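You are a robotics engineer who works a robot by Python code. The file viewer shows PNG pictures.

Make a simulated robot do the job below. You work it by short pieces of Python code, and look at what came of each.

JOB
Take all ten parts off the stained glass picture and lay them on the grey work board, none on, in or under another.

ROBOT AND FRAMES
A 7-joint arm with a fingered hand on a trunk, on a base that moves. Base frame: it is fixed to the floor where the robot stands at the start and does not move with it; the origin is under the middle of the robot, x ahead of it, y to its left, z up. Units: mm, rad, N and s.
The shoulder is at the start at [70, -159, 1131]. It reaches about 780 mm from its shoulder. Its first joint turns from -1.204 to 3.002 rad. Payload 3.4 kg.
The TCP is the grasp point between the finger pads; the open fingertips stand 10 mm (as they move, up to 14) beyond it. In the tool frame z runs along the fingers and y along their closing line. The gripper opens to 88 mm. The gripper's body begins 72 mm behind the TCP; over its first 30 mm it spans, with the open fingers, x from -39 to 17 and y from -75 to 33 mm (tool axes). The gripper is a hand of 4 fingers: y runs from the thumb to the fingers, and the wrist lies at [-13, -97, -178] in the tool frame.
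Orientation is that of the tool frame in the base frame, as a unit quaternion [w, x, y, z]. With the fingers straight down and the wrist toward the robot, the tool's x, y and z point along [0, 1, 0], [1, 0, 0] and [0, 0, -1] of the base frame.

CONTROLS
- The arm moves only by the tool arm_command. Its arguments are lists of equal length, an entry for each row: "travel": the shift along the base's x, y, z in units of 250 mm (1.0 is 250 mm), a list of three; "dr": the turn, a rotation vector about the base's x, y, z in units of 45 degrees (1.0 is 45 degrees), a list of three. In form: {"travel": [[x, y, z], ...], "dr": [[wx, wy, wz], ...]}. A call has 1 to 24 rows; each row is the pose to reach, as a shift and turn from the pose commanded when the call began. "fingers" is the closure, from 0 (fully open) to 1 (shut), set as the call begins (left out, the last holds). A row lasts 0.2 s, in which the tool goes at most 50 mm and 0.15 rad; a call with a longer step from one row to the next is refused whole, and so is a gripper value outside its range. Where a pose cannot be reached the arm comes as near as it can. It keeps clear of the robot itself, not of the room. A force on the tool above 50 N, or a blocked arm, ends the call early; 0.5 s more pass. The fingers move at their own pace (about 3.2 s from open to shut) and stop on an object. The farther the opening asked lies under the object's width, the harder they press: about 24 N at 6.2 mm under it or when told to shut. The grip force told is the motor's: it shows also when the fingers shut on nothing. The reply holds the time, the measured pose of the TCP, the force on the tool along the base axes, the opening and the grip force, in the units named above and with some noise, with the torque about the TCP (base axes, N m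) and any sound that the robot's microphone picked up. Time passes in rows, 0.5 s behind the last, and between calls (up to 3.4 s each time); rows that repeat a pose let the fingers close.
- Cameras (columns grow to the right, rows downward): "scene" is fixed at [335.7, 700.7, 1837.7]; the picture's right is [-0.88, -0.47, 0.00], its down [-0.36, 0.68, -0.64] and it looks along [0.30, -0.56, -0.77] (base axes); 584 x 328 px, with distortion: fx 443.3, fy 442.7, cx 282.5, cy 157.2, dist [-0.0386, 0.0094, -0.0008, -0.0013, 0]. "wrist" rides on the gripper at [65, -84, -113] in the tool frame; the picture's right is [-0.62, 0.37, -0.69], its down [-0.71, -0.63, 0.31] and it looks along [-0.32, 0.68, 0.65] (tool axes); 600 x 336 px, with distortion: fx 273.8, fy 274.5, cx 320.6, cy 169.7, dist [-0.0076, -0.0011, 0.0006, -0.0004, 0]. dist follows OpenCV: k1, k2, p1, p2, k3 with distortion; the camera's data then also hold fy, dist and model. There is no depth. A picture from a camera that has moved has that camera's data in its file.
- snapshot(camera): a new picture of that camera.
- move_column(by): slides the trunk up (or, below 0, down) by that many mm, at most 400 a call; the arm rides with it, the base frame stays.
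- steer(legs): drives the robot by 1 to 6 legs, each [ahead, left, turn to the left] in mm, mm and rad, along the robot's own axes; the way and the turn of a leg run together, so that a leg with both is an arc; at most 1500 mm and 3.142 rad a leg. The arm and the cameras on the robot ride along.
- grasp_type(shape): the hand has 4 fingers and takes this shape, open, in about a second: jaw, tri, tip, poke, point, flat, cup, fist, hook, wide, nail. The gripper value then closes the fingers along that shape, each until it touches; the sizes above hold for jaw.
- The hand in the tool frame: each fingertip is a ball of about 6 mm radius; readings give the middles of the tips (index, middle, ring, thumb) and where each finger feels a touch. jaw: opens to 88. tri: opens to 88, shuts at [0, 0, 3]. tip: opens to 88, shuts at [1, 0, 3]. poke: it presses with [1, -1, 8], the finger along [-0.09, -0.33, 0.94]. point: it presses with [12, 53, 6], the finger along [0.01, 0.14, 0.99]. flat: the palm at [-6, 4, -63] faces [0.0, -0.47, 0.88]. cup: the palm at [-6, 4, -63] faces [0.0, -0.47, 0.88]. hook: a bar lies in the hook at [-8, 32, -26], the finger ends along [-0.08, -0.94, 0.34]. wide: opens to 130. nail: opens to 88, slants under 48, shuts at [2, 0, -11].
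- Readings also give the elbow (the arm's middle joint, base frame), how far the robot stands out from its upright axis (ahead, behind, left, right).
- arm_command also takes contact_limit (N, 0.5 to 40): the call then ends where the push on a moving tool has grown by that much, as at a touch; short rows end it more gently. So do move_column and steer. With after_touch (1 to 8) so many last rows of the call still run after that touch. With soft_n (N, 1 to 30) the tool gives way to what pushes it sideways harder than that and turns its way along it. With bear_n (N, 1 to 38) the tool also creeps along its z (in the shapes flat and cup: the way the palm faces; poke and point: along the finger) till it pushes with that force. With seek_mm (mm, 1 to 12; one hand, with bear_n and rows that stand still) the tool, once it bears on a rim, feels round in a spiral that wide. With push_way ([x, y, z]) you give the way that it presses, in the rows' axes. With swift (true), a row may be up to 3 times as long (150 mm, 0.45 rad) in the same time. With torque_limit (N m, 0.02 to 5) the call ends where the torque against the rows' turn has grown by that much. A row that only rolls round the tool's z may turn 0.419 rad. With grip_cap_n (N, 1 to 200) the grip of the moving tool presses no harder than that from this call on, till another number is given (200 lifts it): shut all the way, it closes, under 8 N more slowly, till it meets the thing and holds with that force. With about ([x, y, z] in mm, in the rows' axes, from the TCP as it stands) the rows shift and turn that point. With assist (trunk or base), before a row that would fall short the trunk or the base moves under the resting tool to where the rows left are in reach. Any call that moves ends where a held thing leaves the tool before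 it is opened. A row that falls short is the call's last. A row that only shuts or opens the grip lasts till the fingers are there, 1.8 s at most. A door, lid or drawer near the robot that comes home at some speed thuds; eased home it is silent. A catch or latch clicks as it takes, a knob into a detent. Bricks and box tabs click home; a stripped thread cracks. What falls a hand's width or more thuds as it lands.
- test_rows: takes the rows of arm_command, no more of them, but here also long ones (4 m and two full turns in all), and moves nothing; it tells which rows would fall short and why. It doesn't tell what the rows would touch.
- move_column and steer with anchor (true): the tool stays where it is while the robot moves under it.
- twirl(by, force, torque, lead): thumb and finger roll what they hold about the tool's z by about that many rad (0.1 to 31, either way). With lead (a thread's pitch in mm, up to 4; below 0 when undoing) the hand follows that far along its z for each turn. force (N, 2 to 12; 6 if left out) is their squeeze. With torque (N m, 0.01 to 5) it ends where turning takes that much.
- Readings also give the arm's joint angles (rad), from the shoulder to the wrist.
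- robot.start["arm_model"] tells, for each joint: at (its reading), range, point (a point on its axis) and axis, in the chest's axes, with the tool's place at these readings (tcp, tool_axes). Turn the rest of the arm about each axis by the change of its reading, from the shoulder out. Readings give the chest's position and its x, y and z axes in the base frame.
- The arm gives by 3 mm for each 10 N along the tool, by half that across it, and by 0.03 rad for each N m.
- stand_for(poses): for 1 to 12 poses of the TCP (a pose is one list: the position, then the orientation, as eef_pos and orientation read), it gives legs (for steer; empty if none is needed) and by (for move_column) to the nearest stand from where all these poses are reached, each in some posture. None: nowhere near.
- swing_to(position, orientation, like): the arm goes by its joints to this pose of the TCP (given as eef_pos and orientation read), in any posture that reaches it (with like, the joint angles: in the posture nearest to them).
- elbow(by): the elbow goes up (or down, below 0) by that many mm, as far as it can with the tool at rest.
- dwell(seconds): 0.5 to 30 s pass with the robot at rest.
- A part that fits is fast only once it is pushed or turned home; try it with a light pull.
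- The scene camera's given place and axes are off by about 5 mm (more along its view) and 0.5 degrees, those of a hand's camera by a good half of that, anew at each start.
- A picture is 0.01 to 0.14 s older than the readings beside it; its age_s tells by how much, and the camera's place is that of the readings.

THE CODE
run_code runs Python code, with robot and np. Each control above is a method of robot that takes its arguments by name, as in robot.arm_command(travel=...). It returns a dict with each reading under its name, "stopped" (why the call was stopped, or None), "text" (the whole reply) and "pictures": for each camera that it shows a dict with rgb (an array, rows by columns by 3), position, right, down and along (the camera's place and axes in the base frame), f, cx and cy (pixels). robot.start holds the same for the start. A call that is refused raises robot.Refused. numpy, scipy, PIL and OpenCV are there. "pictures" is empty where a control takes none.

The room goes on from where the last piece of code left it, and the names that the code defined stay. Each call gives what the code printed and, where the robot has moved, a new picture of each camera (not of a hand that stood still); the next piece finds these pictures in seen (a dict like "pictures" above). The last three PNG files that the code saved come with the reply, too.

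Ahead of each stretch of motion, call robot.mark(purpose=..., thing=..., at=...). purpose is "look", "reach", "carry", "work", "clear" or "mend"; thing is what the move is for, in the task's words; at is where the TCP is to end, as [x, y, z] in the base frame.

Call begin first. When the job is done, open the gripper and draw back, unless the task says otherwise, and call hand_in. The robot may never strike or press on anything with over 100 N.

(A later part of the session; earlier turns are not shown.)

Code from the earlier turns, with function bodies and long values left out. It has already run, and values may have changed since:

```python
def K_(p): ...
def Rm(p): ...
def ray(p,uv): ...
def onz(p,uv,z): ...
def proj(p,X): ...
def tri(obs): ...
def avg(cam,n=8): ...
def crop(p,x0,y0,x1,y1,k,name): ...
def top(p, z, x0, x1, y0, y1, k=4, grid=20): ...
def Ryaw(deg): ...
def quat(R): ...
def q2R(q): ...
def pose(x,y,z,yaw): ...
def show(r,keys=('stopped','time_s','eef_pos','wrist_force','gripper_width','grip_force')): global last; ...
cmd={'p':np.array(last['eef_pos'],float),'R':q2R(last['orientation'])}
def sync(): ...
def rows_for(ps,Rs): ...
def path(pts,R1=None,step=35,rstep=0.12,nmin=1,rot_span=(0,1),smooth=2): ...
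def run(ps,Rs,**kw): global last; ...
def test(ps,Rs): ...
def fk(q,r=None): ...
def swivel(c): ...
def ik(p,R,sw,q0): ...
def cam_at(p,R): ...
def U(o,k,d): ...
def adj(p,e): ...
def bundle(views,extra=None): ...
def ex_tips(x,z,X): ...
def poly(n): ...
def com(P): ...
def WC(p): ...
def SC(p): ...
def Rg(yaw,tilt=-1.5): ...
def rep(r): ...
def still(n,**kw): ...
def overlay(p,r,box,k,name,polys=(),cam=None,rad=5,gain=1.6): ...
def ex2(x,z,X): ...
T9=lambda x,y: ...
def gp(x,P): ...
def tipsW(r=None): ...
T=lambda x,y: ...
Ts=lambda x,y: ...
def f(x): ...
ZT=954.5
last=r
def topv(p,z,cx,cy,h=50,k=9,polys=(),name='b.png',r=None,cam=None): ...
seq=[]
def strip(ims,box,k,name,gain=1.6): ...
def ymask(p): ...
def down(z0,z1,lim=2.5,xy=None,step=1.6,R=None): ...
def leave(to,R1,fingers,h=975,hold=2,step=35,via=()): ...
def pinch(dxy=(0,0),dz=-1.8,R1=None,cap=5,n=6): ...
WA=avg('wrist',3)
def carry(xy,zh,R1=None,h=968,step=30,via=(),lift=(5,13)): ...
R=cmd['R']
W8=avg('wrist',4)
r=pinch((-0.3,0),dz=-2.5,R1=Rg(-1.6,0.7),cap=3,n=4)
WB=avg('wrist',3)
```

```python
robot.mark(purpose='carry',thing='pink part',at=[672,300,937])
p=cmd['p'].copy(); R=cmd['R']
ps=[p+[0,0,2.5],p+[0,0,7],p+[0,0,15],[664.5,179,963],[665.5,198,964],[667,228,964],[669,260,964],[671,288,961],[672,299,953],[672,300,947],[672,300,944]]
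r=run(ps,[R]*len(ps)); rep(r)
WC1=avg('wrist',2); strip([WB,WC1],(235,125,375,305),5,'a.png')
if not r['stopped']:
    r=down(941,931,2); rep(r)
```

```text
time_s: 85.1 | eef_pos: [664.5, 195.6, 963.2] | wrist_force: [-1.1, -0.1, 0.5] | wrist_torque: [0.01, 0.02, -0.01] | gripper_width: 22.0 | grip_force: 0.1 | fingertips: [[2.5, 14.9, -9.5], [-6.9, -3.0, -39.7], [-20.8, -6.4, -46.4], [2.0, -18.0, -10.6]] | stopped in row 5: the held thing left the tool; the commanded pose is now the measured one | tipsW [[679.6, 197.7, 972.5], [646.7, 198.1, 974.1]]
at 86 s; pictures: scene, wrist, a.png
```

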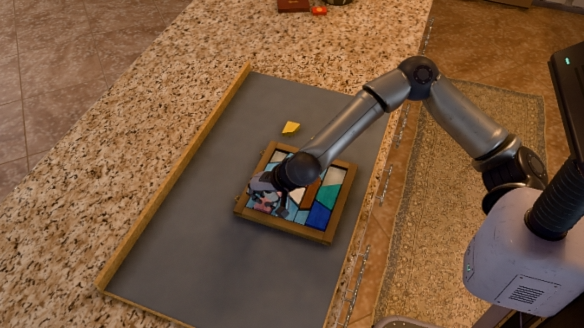

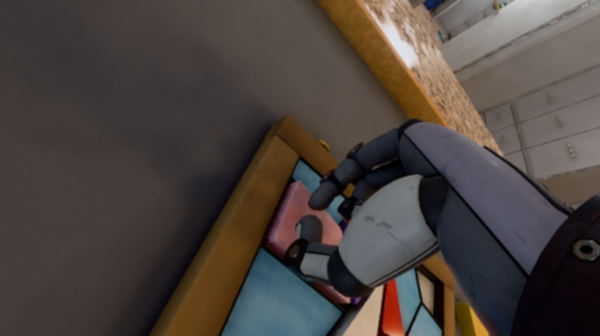

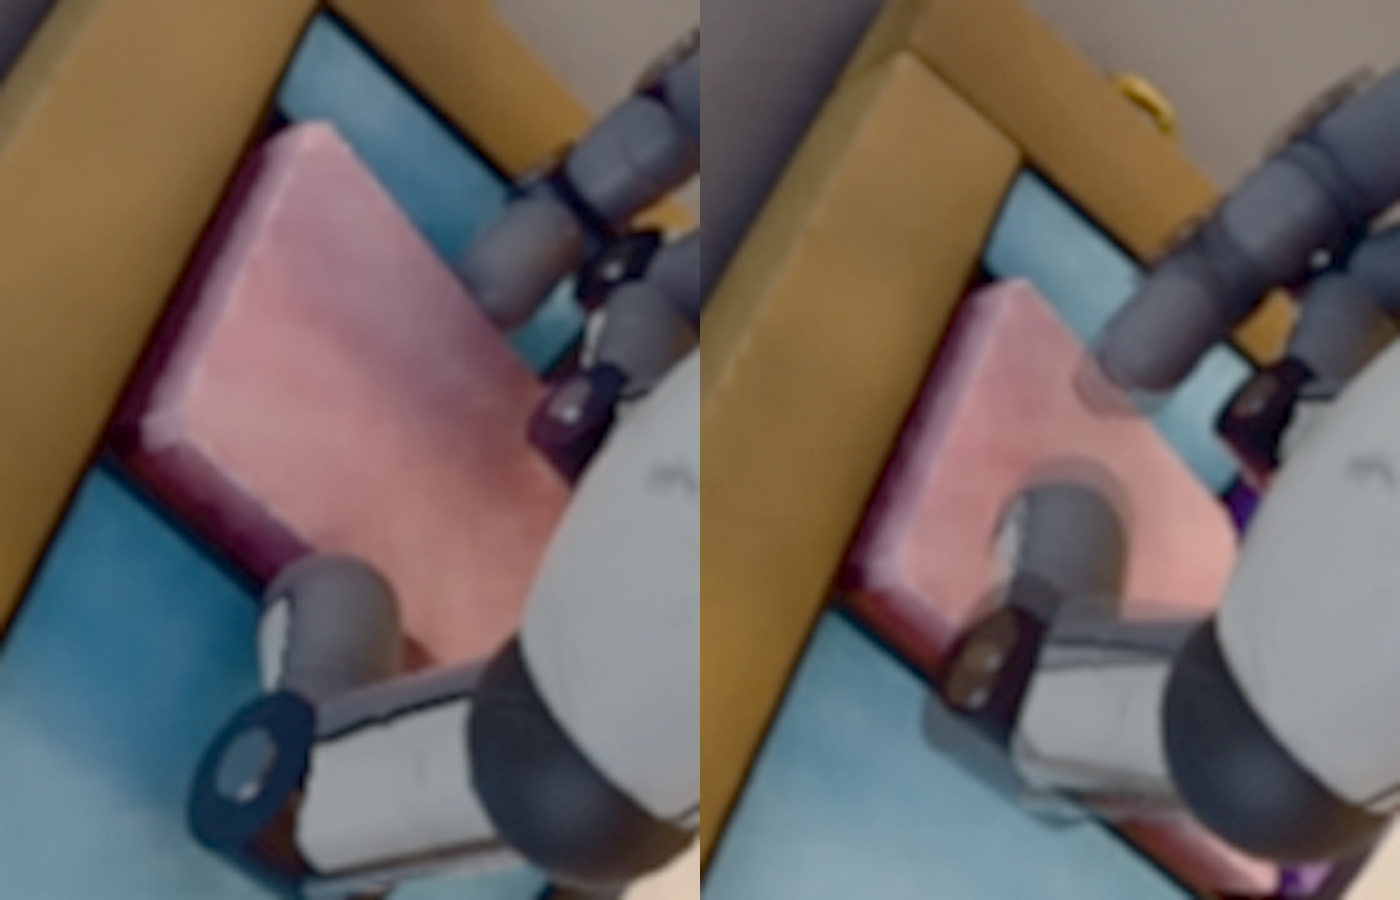

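```python
robot.mark(purpose='mend',thing='pink part',at=[664.5,176.5,945])
sync(); R=Rg(-1.6,-0.3)
r=run(*path([[664.3,176.5,961]],R,step=25,nmin=6),fingers=0.47); rep(r)
cmd['p']=np.array(r['eef_pos'],float)
r=run([[664,176.5,z] for z in (956,951,948,947)],[R]*4); rep(r)
```

```text
time_s: 87.4 | eef_pos: [664.1, 173.9, 961.9] | wrist_force: [-0.2, -0.3, 0.8] | wrist_torque: [-0.01, 0.03, 0.0] | gripper_width: 48.0 | grip_force: 0.0 | fingertips: [[0.5, 29.0, -10.1], [-6.8, -3.4, -39.5], [-20.8, -6.4, -46.4], [-0.2, -30.0, -10.6]] | tipsW [[693.1, 173.6, 972.1], [634.1, 174.4, 972.4]]
time_s: 88.4 | eef_pos: [663.6, 178.4, 946.5] | wrist_force: [0.2, -0.6, -0.3] | wrist_torque: [0.02, 0.06, -0.02] | gripper_width: 48.0 | grip_force: 0.0 | fingertips: [[0.5, 29.0, -10.1], [-6.8, -3.4, -39.5], [-20.8, -6.4, -46.4], [-0.2, -30.0, -10.6]] | tipsW [[692.6, 178.1, 956.7], [633.6, 178.9, 957.0]]
at 88 s; pictures: scene, wrist
```

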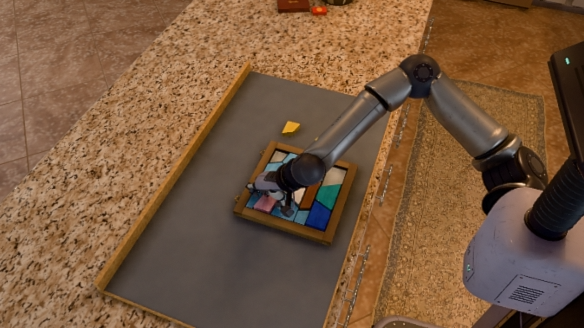

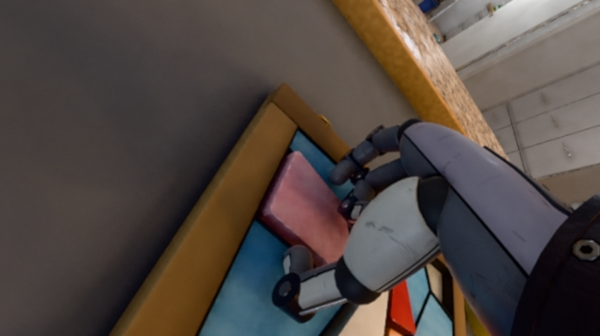

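```python
W8=avg('wrist',8); topv(W8,ZT,665,172,polys=['pink'],r=last)
strip([seq[0],WA,WB,W8],(275,150,360,290),5,'a.png',gain=2.0)
```

```text
at 88 s; pictures: b.png, a.png
```

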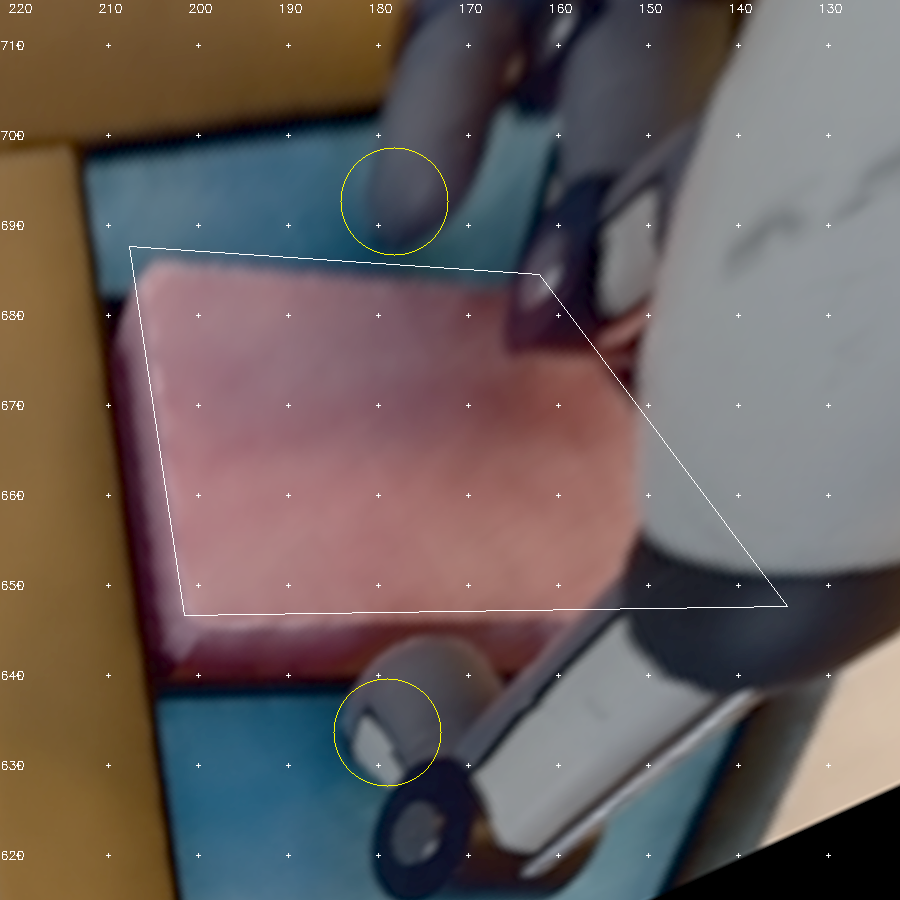

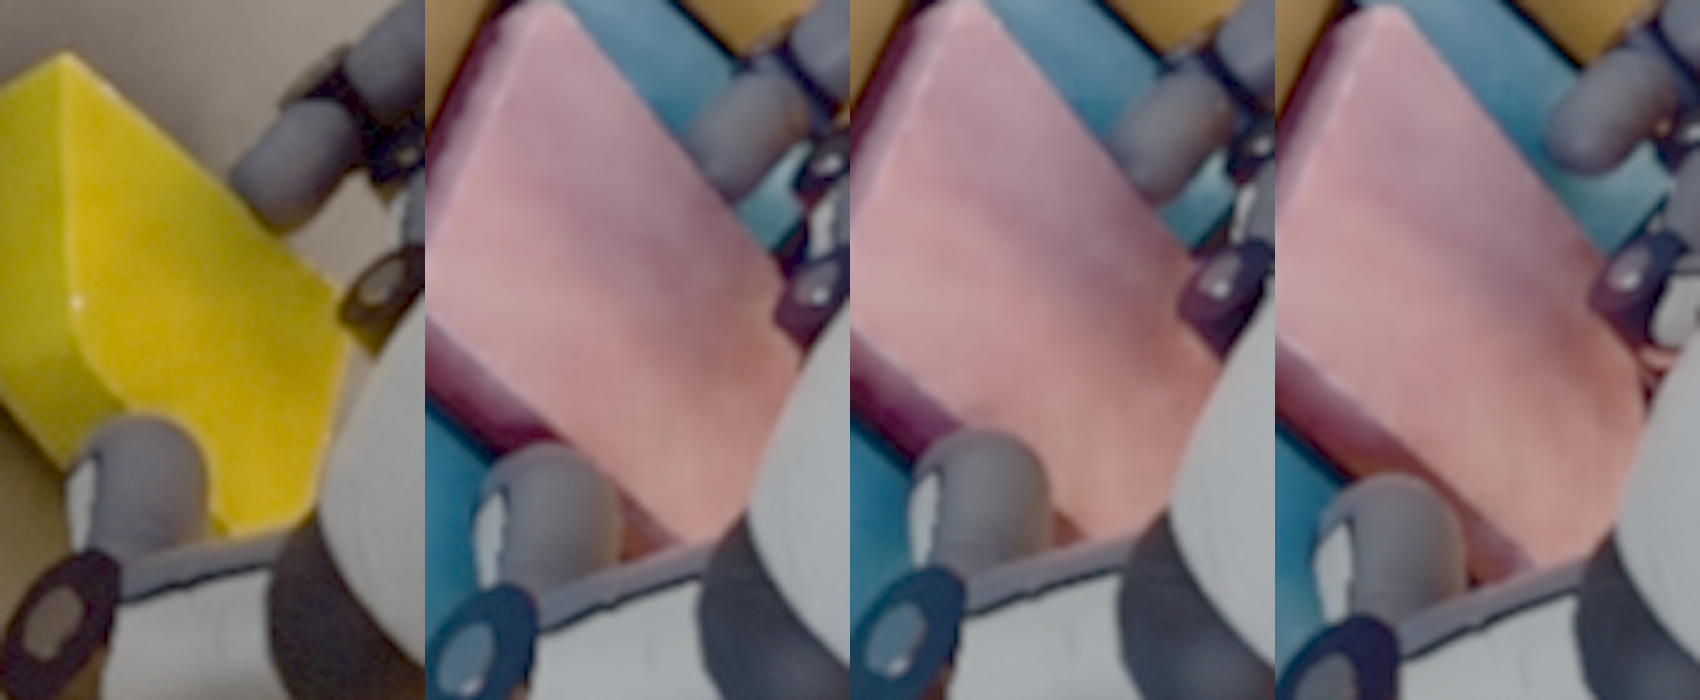

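```python
r=pinch((0.3,0),dz=-0.8,cap=5,n=5); rep(r); A1=avg('wrist',3)
p=cmd['p'].copy()
r=run([p+[0,0,z] for z in (-1.5,-3,-4.5,-4.5,-4.5)],[R]*5); rep(r); A2=avg('wrist',3)
strip([seq[0],A1,A2],(265,140,365,290),6,'a.png',gain=2.0)
```

```text
time_s: 90.2 | eef_pos: [663.2, 178.9, 946.5] | wrist_force: [0.0, -1.4, 1.8] | mean force: [-0.25, -1.2, 1.99] | wrist_torque: [0.01, -0.01, 0.0] | gripper_width: 33.0 | grip_force: 4.8 | fingertips: [[0.6, 22.2, -10.1], [-6.3, -3.6, -46.7], [-21.2, -5.3, -51.9], [1.4, -23.8, -11.0]] | touch: [[0.8, 18.1, -10.1], -, -, [-0.2, -19.5, -8.4]] | tipsW [[685.3, 178.8, 956.7], [639.4, 180.9, 957.4]]
time_s: 91.3 | eef_pos: [662.7, 178.1, 945.2] | wrist_force: [0.4, -1.2, 8.4] | mean force: [-0.73, -0.75, 7.72] | wrist_torque: [0.03, -0.04, 0.01] | gripper_width: 33.2 | grip_force: 4.4 | fingertips: [[1.0, 22.2, -11.4], [-6.3, -2.6, -47.8], [-21.5, -5.4, -53.6], [1.4, -23.8, -11.8]] | touch: [[2.8, 18.7, -8.7], -, -, [0.4, -19.7, -9.8]] | tipsW [[684.8, 178.4, 956.8], [638.8, 180.1, 956.8]]
at 91 s; pictures: scene, wrist, a.png
```

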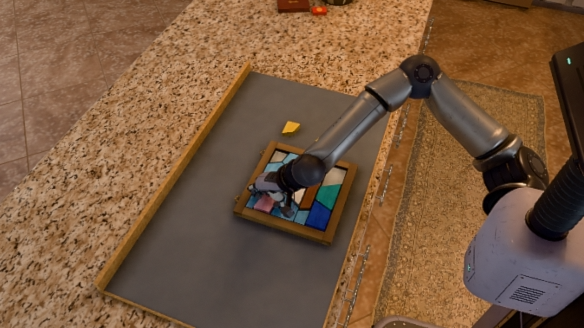

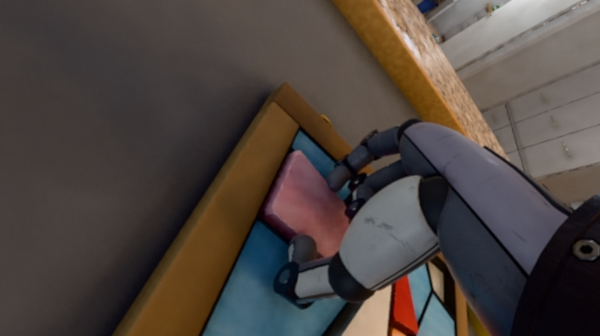

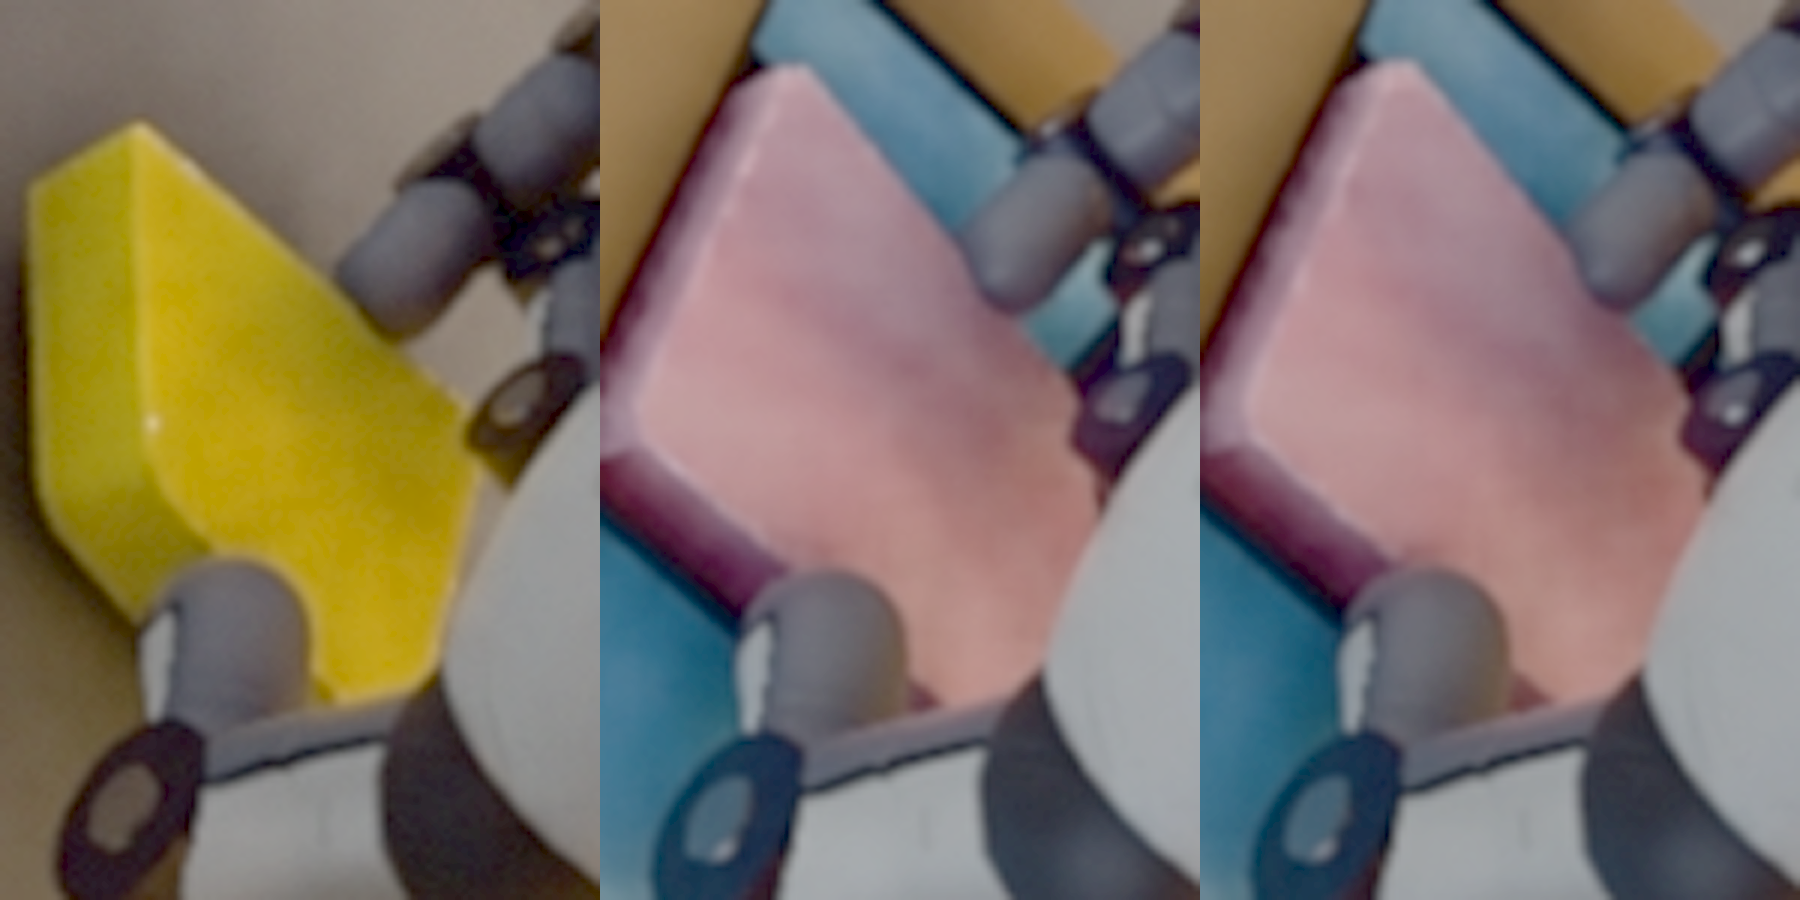

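```python
robot.mark(purpose='carry',thing='pink part',at=[672,300,937])
p=cmd['p'].copy()
r=run([p+[0,-0.5,z] for z in (3,6,8,9.5,9.5,9.5)],[R]*6,grip_cap_n=3); rep(r); A3=avg('wrist',1)
strip([A1,A2,A3],(265,140,365,290),6,'a.png',gain=2.0)
```

```text
time_s: 92.6 | eef_pos: [663.3, 178.0, 950.5] | wrist_force: [-0.4, -0.6, -1.5] | mean force: [-0.2, -0.58, 0.16] | wrist_torque: [0.01, -0.03, 0.04] | gripper_width: 31.9 | grip_force: 2.7 | fingertips: [[1.1, 21.3, -10.1], [-7.3, -2.5, -45.4], [-21.1, -4.8, -51.3], [0.4, -24.1, -11.2]] | touch: [[-1.4, 18.0, -5.0], -, -, [-2.1, -20.2, -4.7]] | tipsW [[684.6, 178.5, 960.7], [639.2, 179.0, 961.6]]
at 93 s; pictures: scene, wrist, a.png
```

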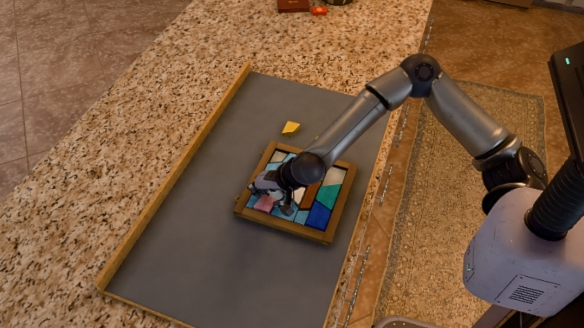

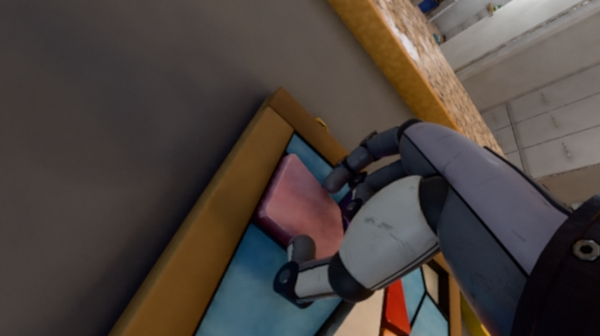

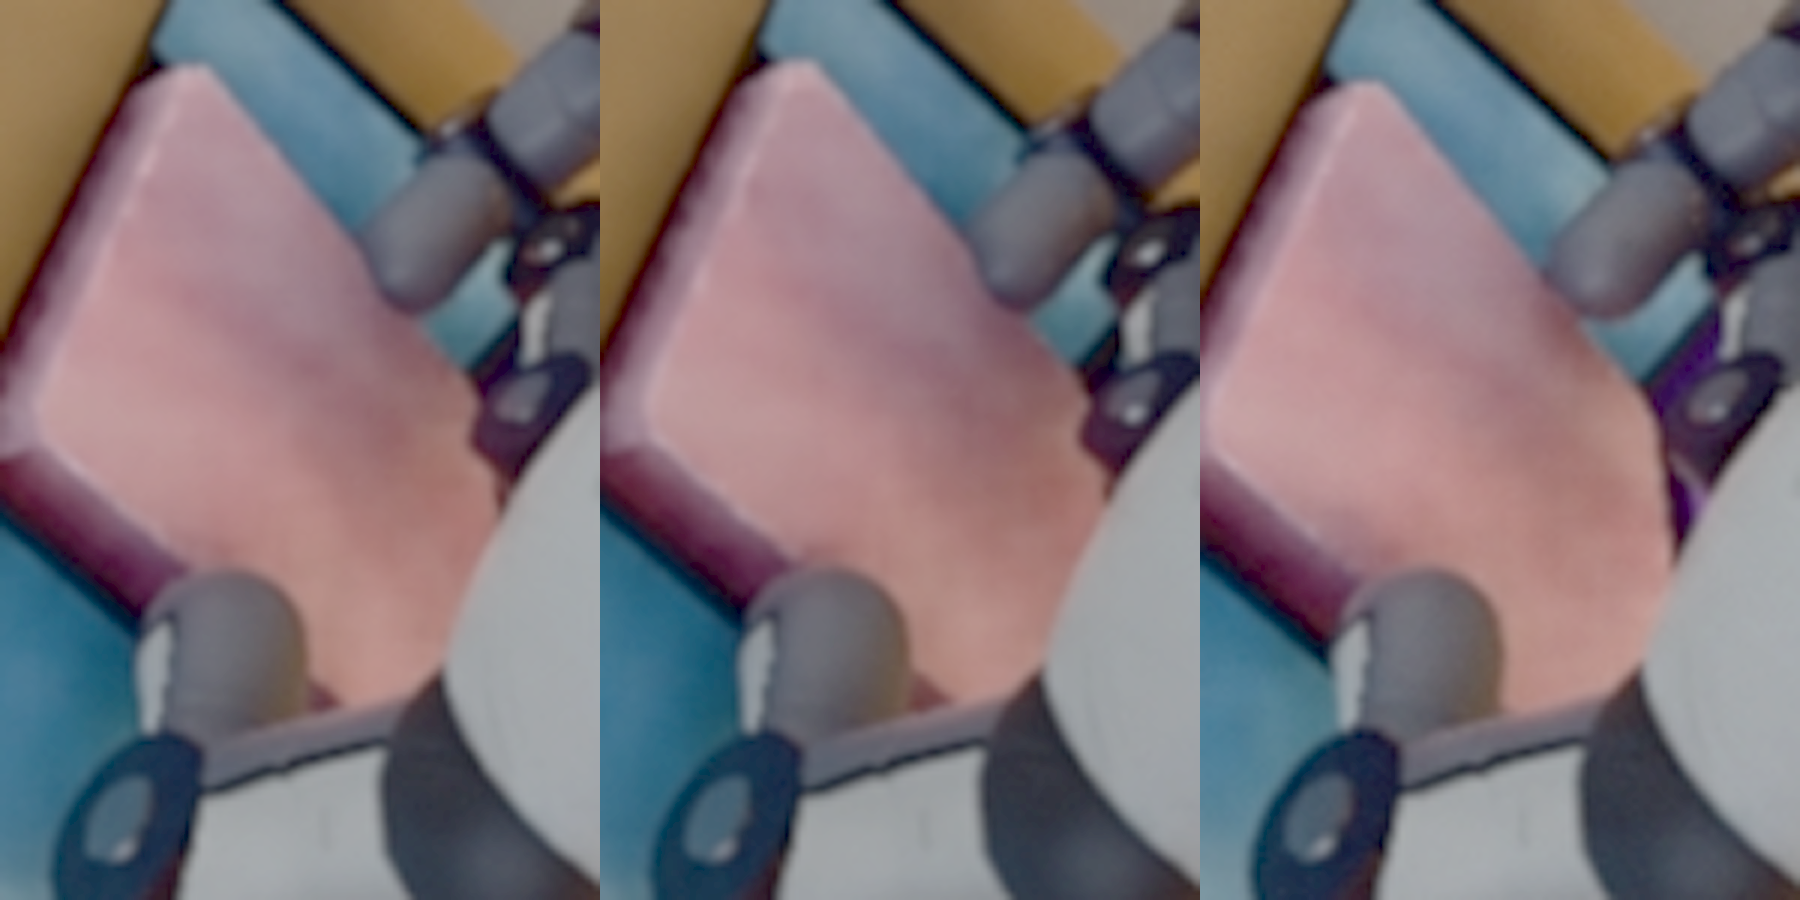

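```python
robot.mark(purpose='mend',thing='pink part',at=[664.5,177,958])
p=cmd['p'].copy(); R=Rg(-2.5,0.3)
r=run([p+[0,0,0.5],p+[0.3,0,6],p+[0.6,0,15],p+[0.8,0,22]],[R]*4,fingers=0.35)
r=robot.grasp_type(shape='tri'); last=r
p=cmd['p'].copy()
r=run([p+[0,0,-z] for z in (1,2,3,4,5,6,7)],[R]*7,fingers=0.45); rep(r)
r=down(961,953,3); rep(r)
A1=avg('wrist',4); topv(A1,ZT,665,172,polys=['pink'],r=last); overlay(A1,last,(230,110,380,300),6,'a.png',['pink'])
```

```text
time_s: 96.6 | eef_pos: [664.9, 177.3, 965.6] | wrist_force: [-0.2, -0.1, 1.2] | wrist_torque: [0.02, -0.01, 0.02] | gripper_width: 49.0 | grip_force: 0.0 | fingertips: [[7.0, 30.2, 3.8], [-7.7, 29.9, 3.9], [-20.6, -6.5, -45.9], [-0.1, -30.9, 3.0]] | tipsW [[695.4, 182.9, 961.7], [694.4, 168.3, 961.6], [634.0, 178.6, 962.7]]
time_s: 98.4 | eef_pos: [665.0, 177.3, 958.4] | wrist_force: [1.3, -0.4, 1.2] | wrist_torque: [-0.05, -0.02, -0.03] | gripper_width: 49.0 | grip_force: 0.1 | fingertips: [[7.0, 30.2, 3.8], [-7.7, 29.9, 3.9], [-20.6, -6.5, -45.9], [-0.1, -30.9, 3.0]] | stopped in row 6: the force on the tool changed by as much as was asked; the commanded pose now lies on the row's line, as far along as the tool got | tipsW [[695.5, 182.9, 954.5], [694.5, 168.3, 954.4], [634.1, 178.6, 955.5]]
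at 98 s; pictures: scene, wrist, b.png, a.png
```

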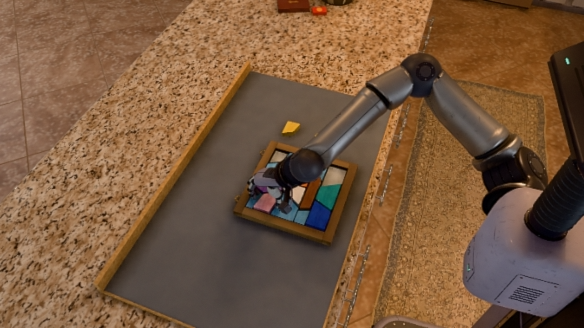

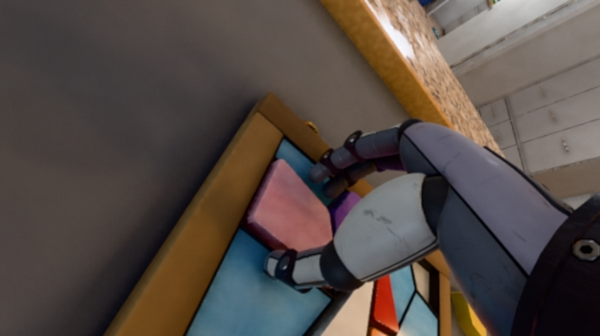

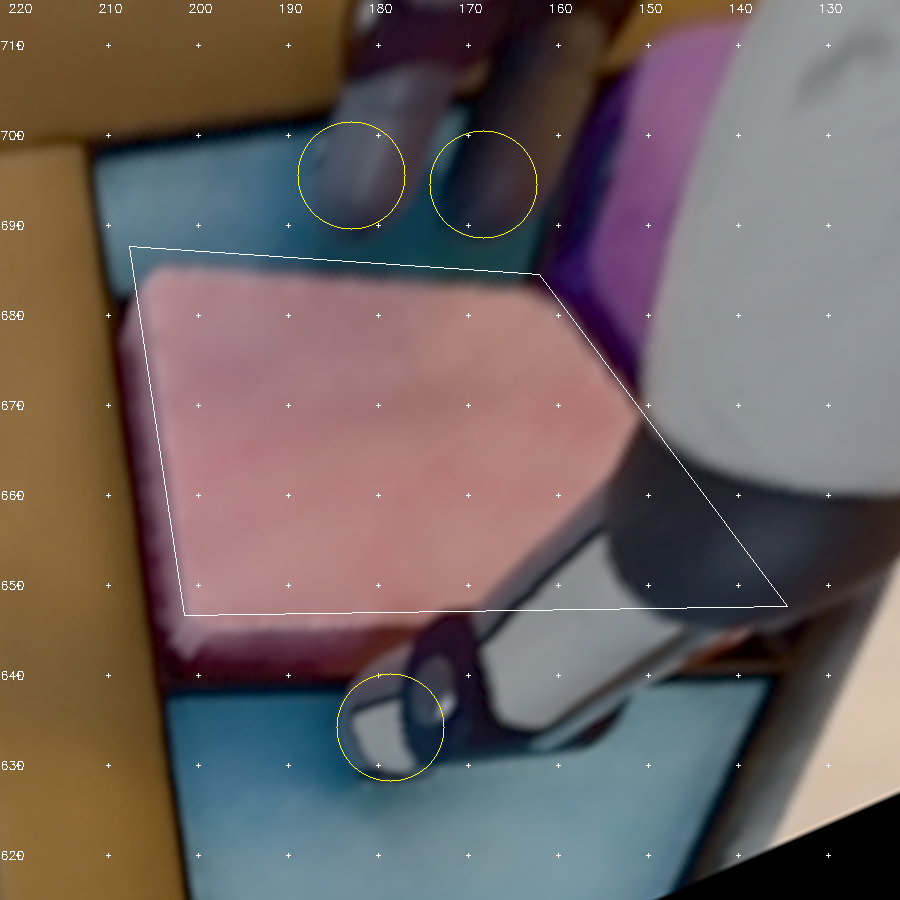

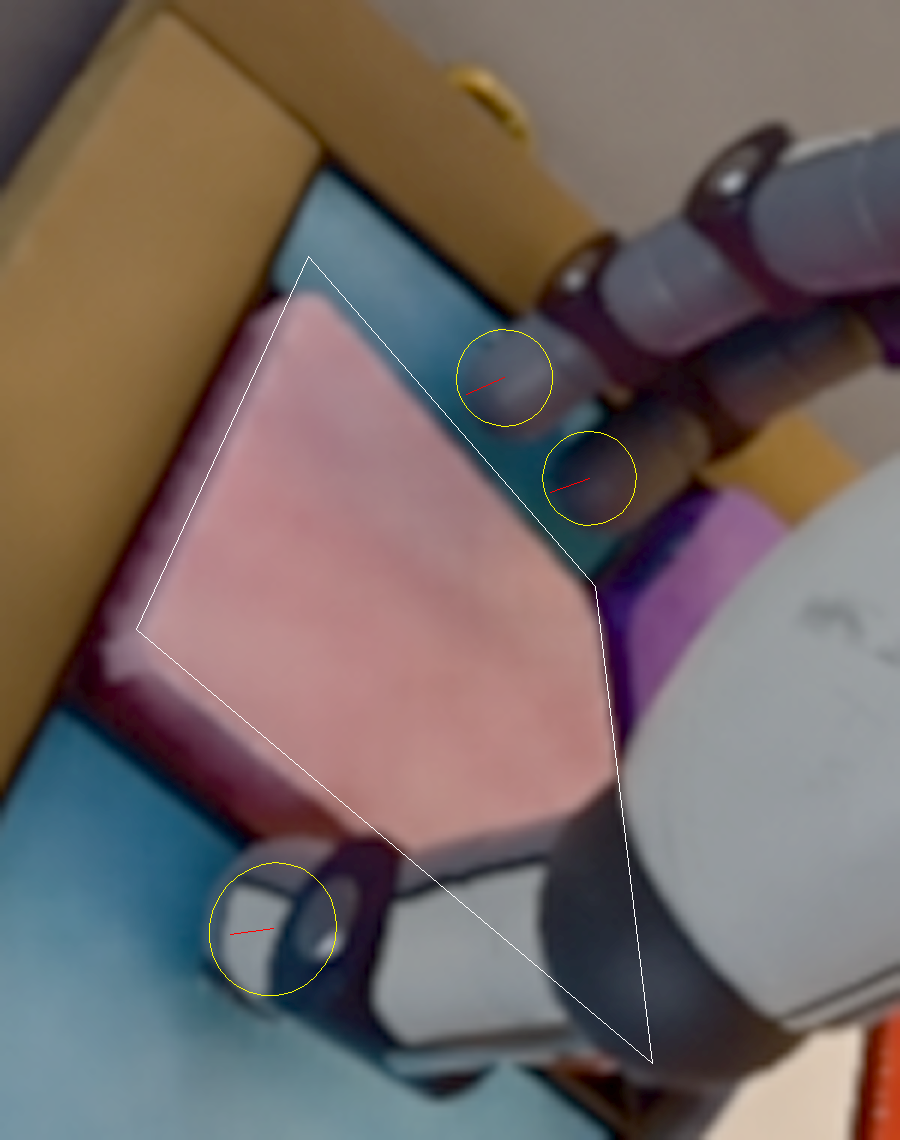

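```python
r=pinch((-0.5,0),dz=-1.0,R1=Rg(-2.5,1.2),cap=3,n=5); rep(r)
A2=avg('wrist',3); overlay(A2,last,(230,110,380,300),6,'a.png',['pink'])
```

```text
time_s: 99.9 | eef_pos: [663.5, 178.0, 958.4] | wrist_force: [0.4, -0.7, 3.2] | mean force: [0.94, -0.17, 2.2] | wrist_torque: [-0.02, -0.04, -0.02] | gripper_width: 33.8 | grip_force: 3.1 | fingertips: [[7.4, 21.8, 2.5], [-7.1, 21.7, 2.9], [-20.9, -5.9, -49.7], [-0.3, -24.7, 3.3]] | touch: [[8.1, 20.5, 6.1], [-8.1, 19.3, 6.2], -, [-0.8, -21.3, 2.9]] | tipsW [[685.6, 184.5, 955.6], [684.8, 170.0, 955.1], [638.8, 178.8, 955.5]]
at 100 s; pictures: scene, wrist, a.png
```

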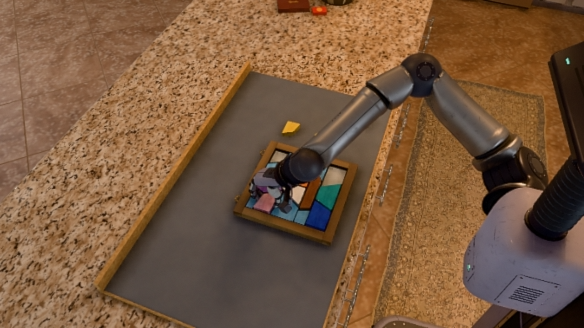

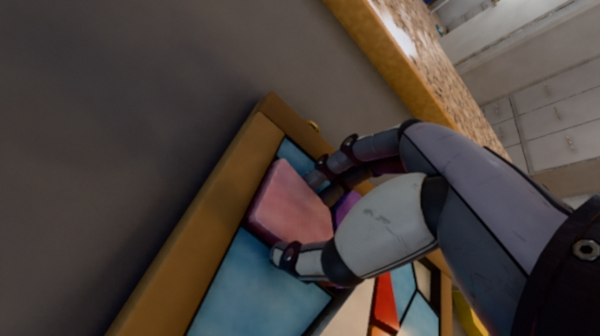

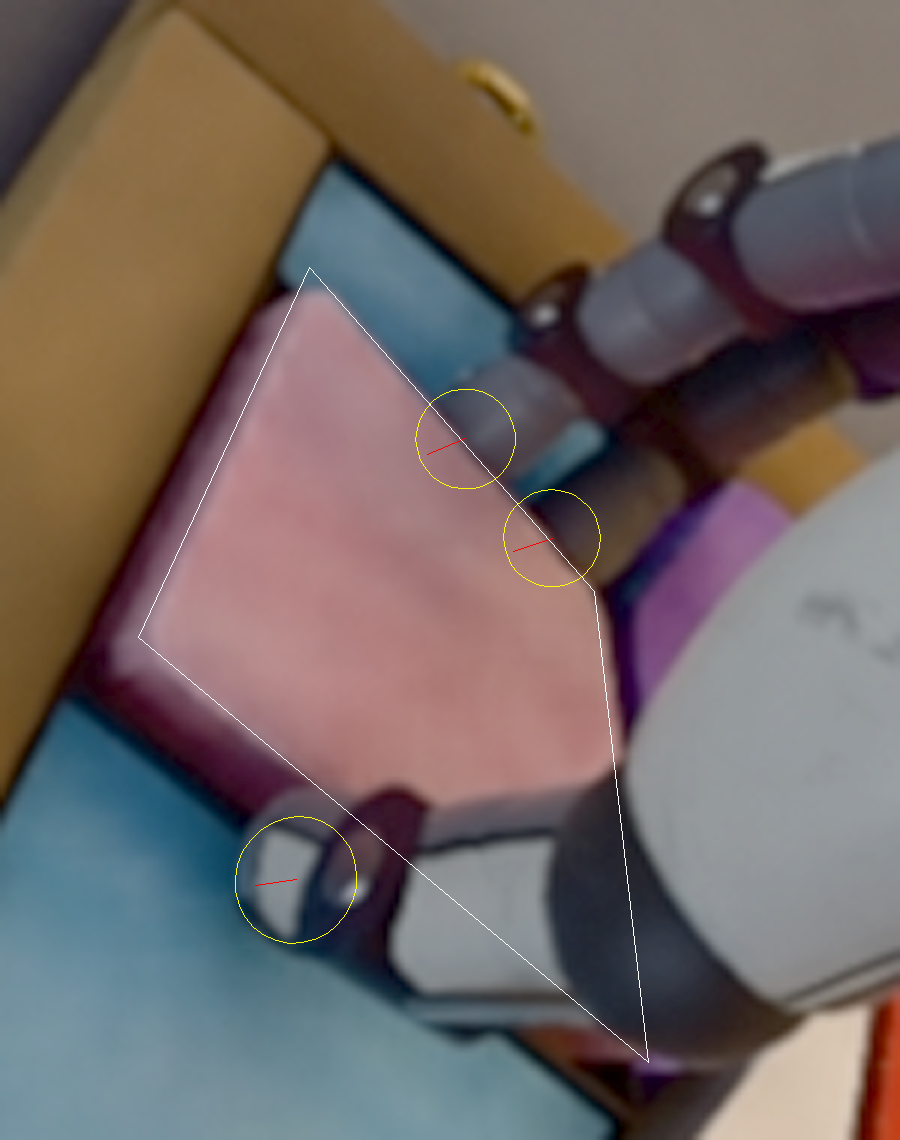

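```python
robot.mark(purpose='carry',thing='pink part',at=[672,300,950])
p=cmd['p'].copy(); R=cmd['R']
ps=[p+[0,0,3],p+[0,0,9],p+[0,0,16],[665,190,975],[666.5,218,975],[668.5,252,975],[670.5,283,972],[672,298,964],[672,300,957],[672,300,955]]
r=run(ps,[R]*len(ps)); rep(r)
A3=avg('wrist',1); strip([A2,A3],(225,125,375,305),5,'a.png')
if not r['stopped']:
    r=down(953,944,2); rep(r)
    A4=avg('wrist',1); strip([A2,A3,A4],(225,135,355,305),5,'a.png')
```

```text
time_s: 103.0 | eef_pos: [670.8, 299.2, 955.4] | wrist_force: [0.3, 0.6, -1.0] | wrist_torque: [-0.03, 0.01, -0.02] | gripper_width: 33.1 | grip_force: 3.1 | fingertips: [[7.2, 21.4, 4.3], [-7.1, 21.7, 2.9], [-21.0, -4.4, -51.5], [1.3, -24.6, 3.5]] | touch: [[7.1, 18.1, 3.5], [-7.1, 16.9, 3.0], -, [1.2, -21.0, 3.9]] | tipsW [[692.4, 305.5, 950.7], [692.1, 291.2, 952.1], [646.2, 301.6, 952.4]]
time_s: 104.9 | eef_pos: [671.0, 300.1, 949.9] | wrist_force: [-0.1, 0.2, 0.9] | wrist_torque: [-0.01, -0.02, 0.02] | gripper_width: 35.1 | grip_force: 2.6 | fingertips: [[7.0, 22.5, 3.3], [-7.1, 21.7, 2.9], [-21.0, -4.4, -51.5], [0.2, -26.4, 1.9]] | touch: [[5.8, 16.5, 4.1], [-6.6, 17.5, 3.0], -, [-0.7, -21.1, 1.6]] | stopped in row 6: the force on the tool changed by as much as was asked; the commanded pose now lies on the row's line, as far along as the tool got | tipsW [[693.7, 306.1, 946.2], [692.3, 292.1, 946.6], [644.6, 301.5, 948.5]]
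at 105 s; pictures: scene, wrist, a.png
```

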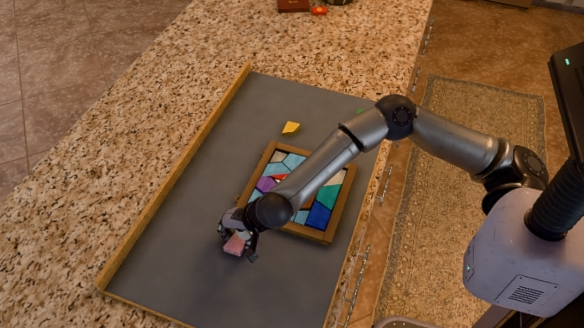

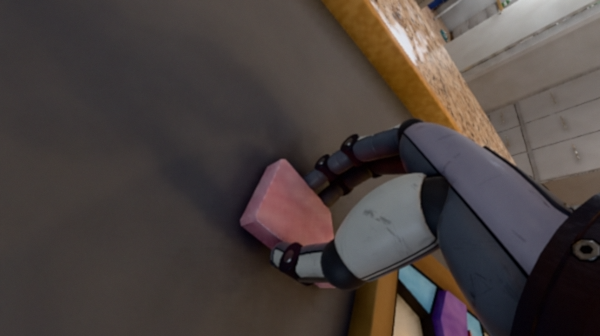

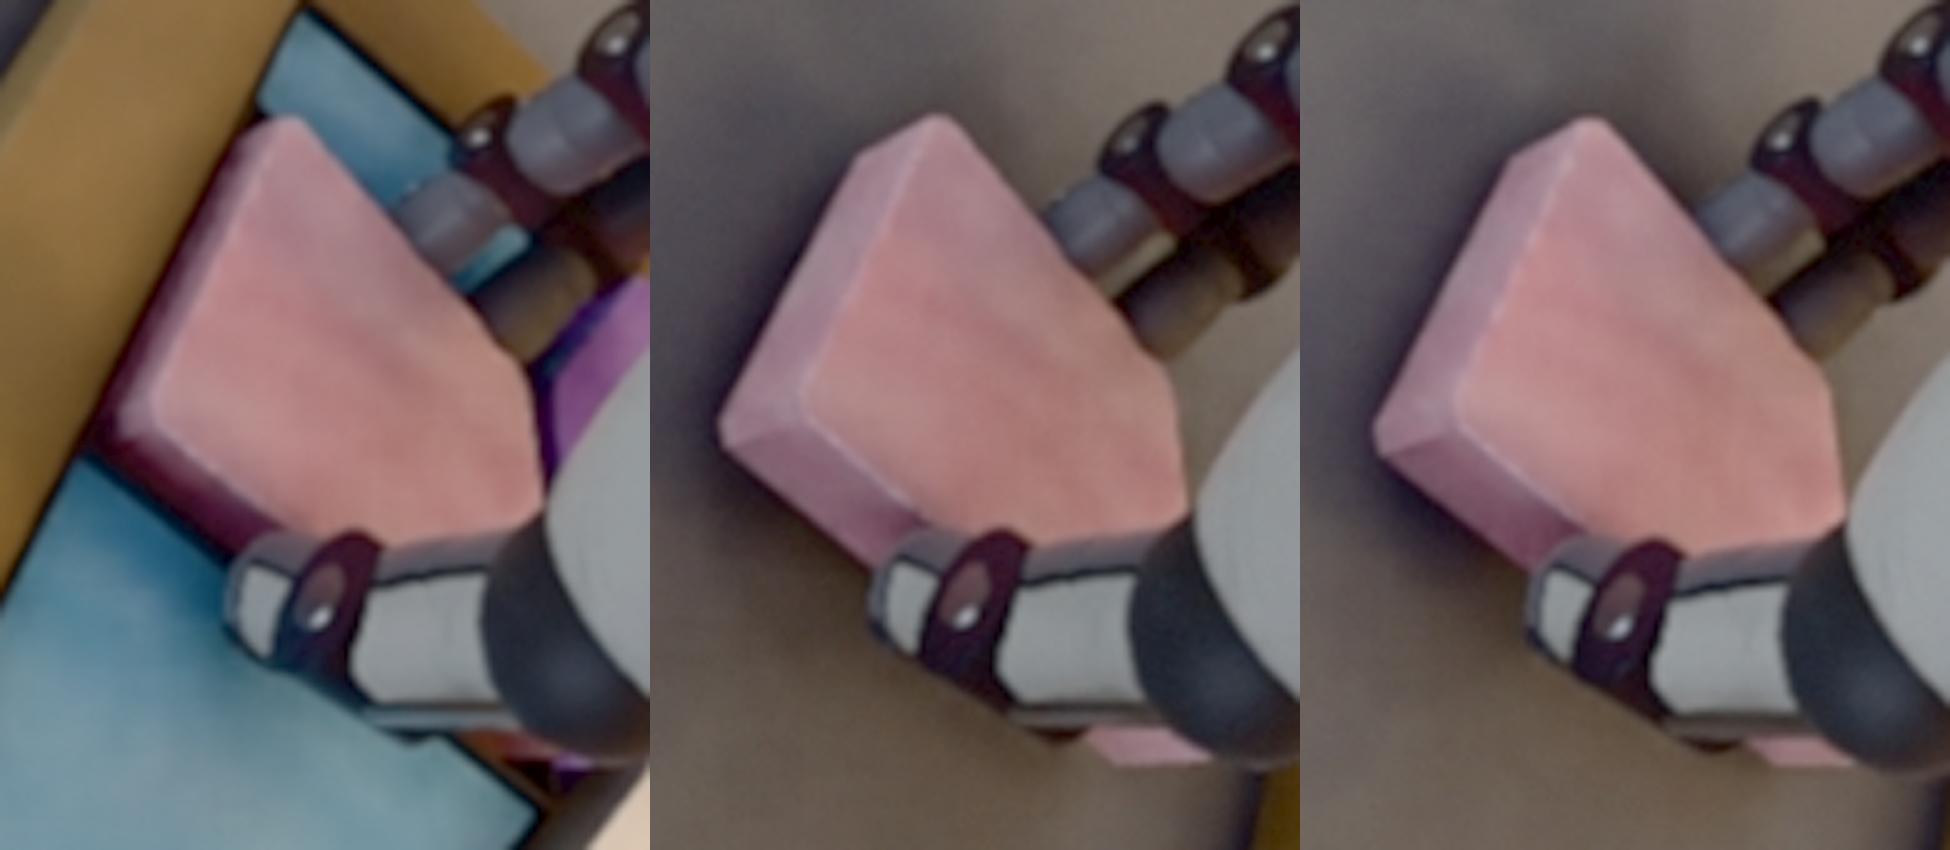

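```python
def release(thing,fingers,h=22):
    p=cmd['p'].copy(); R=cmd['R']
    robot.mark(purpose='clear',thing=thing,at=(p+[0,0,h]).tolist())
    return run([p+[0,0,z] for z in (0.2,0.6,4,h*0.6,h)],[R]*5,fingers=fingers)
r=release('pink part',0.385)
robot.mark(purpose='reach',thing='blue part',at=[536.7,161,959])
ps,Rs=path([[660,285,982],[540,166,982],[536.7,161,970]],Rg(7.7,1.8)); test(ps,Rs)
```

```text
every row is in reach
fingertips at the last pose, as now bent (base frame): [[567.0, 172.0, 965.0], [570.0, 158.0, 965.0], [535.0, 139.0, 1016.0], [503.0, 156.0, 968.0]]
at 107 s; pictures: scene, wrist
```

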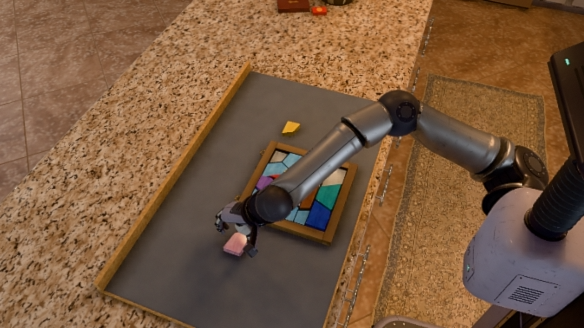

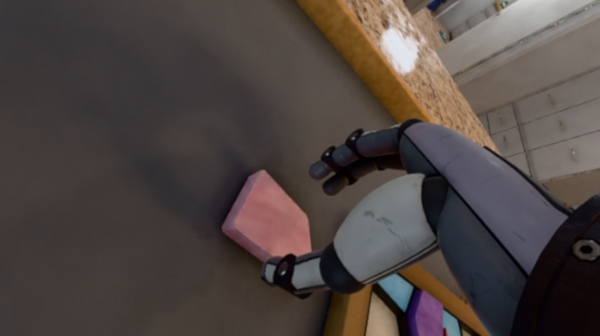

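```python
r=run(ps,Rs); rep(r); print(r['elbow'])
A1=avg('wrist',4); topv(A1,ZT,540,158,polys=['blue','brown','teal'],r=last)
for t,yw in (([530,275],10),([545,280],20)):
    test(*path([[536.7,161,975],t+[975],t+[950]],Rg(yw,2.6)))
```

```text
time_s: 110.1 | eef_pos: [536.8, 159.1, 967.5] | wrist_force: [-0.3, -0.1, 0.2] | wrist_torque: [0.0, 0.02, -0.01] | gripper_width: 53.0 | grip_force: 0.0 | fingertips: [[7.2, 32.3, 3.5], [-7.4, 33.3, 3.2], [-21.0, -5.6, -47.9], [-0.6, -33.4, 2.0]] | tipsW [[567.7, 170.6, 963.0], [570.7, 156.2, 963.2], [503.7, 154.0, 966.6]]
[389.2, -114.0, 1292.8]
every row is in reach
fingertips at the last pose, as now bent (base frame): [[560.0, 287.0, 944.0], [564.0, 274.0, 944.0], [530.0, 253.0, 996.0], [496.0, 269.0, 948.0]]
every row is in reach
fingertips at the last pose, as now bent (base frame): [[573.0, 297.0, 944.0], [578.0, 284.0, 944.0], [548.0, 259.0, 996.0], [513.0, 268.0, 948.0]]
at 110 s; pictures: scene, wrist, b.png
```

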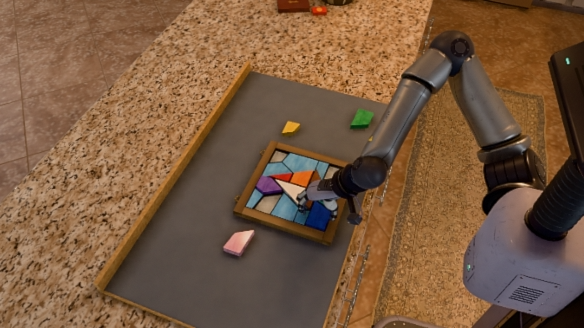

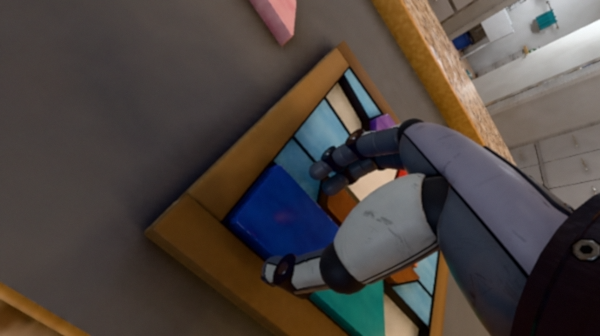

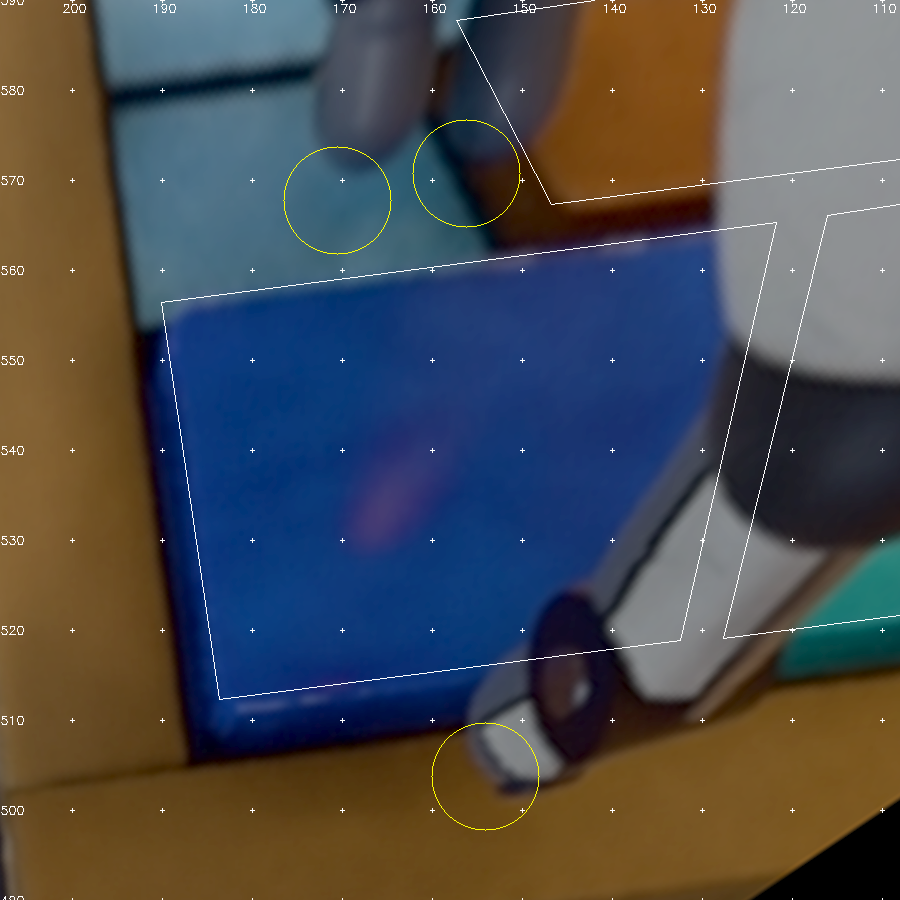

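```python
cmd['p']=np.array(last['eef_pos'],float)
r=down(963,953,3,xy=[536.8,161.5]); rep(r)
tw=tipsW()
if tw[:2,2].max()<956.5 and tw[2,2]<959.5:
    r=pinch((0,0),dz=-1.5,R1=Rg(7.7,2.0),cap=3,n=5); rep(r)
A2=avg('wrist',3); overlay(A2,last,(210,120,380,310),6,'a.png',['blue'],gain=2.2)
```

```text
time_s: 112.0 | eef_pos: [536.4, 164.6, 960.1] | wrist_force: [0.6, -0.5, 0.5] | wrist_torque: [-0.01, -0.03, 0.01] | gripper_width: 53.4 | grip_force: 0.2 | fingertips: [[6.1, 33.2, 2.8], [-7.4, 33.3, 3.2], [-21.0, -5.6, -47.9], [-0.6, -33.4, 2.0]] | touch: [-, [-11.5, 32.4, 10.1], -, -] | stopped in row 7: the force on the tool changed by as much as was asked; the commanded pose now lies on the row's line, as far along as the tool got | tipsW [[568.4, 175.1, 956.4], [570.3, 161.7, 955.9], [503.3, 159.5, 959.0]]
time_s: 113.5 | eef_pos: [538.4, 162.0, 958.8] | wrist_force: [0.7, -0.7, 3.1] | mean force: [1.16, -0.1, 3.17] | wrist_torque: [-0.01, -0.09, -0.03] | gripper_width: 40.5 | grip_force: 2.7 | fingertips: [[7.6, 23.7, 3.9], [-7.3, 23.8, 3.5], [-21.4, -6.1, -50.0], [0.3, -31.0, 2.9]] | touch: [[7.7, 20.2, 4.8], [-8.8, 21.1, 8.0], -, [0.2, -25.8, 4.0]] | tipsW [[560.8, 172.7, 954.3], [562.9, 157.9, 954.7], [507.6, 158.1, 956.7]]
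at 114 s; pictures: scene, wrist, a.png
```

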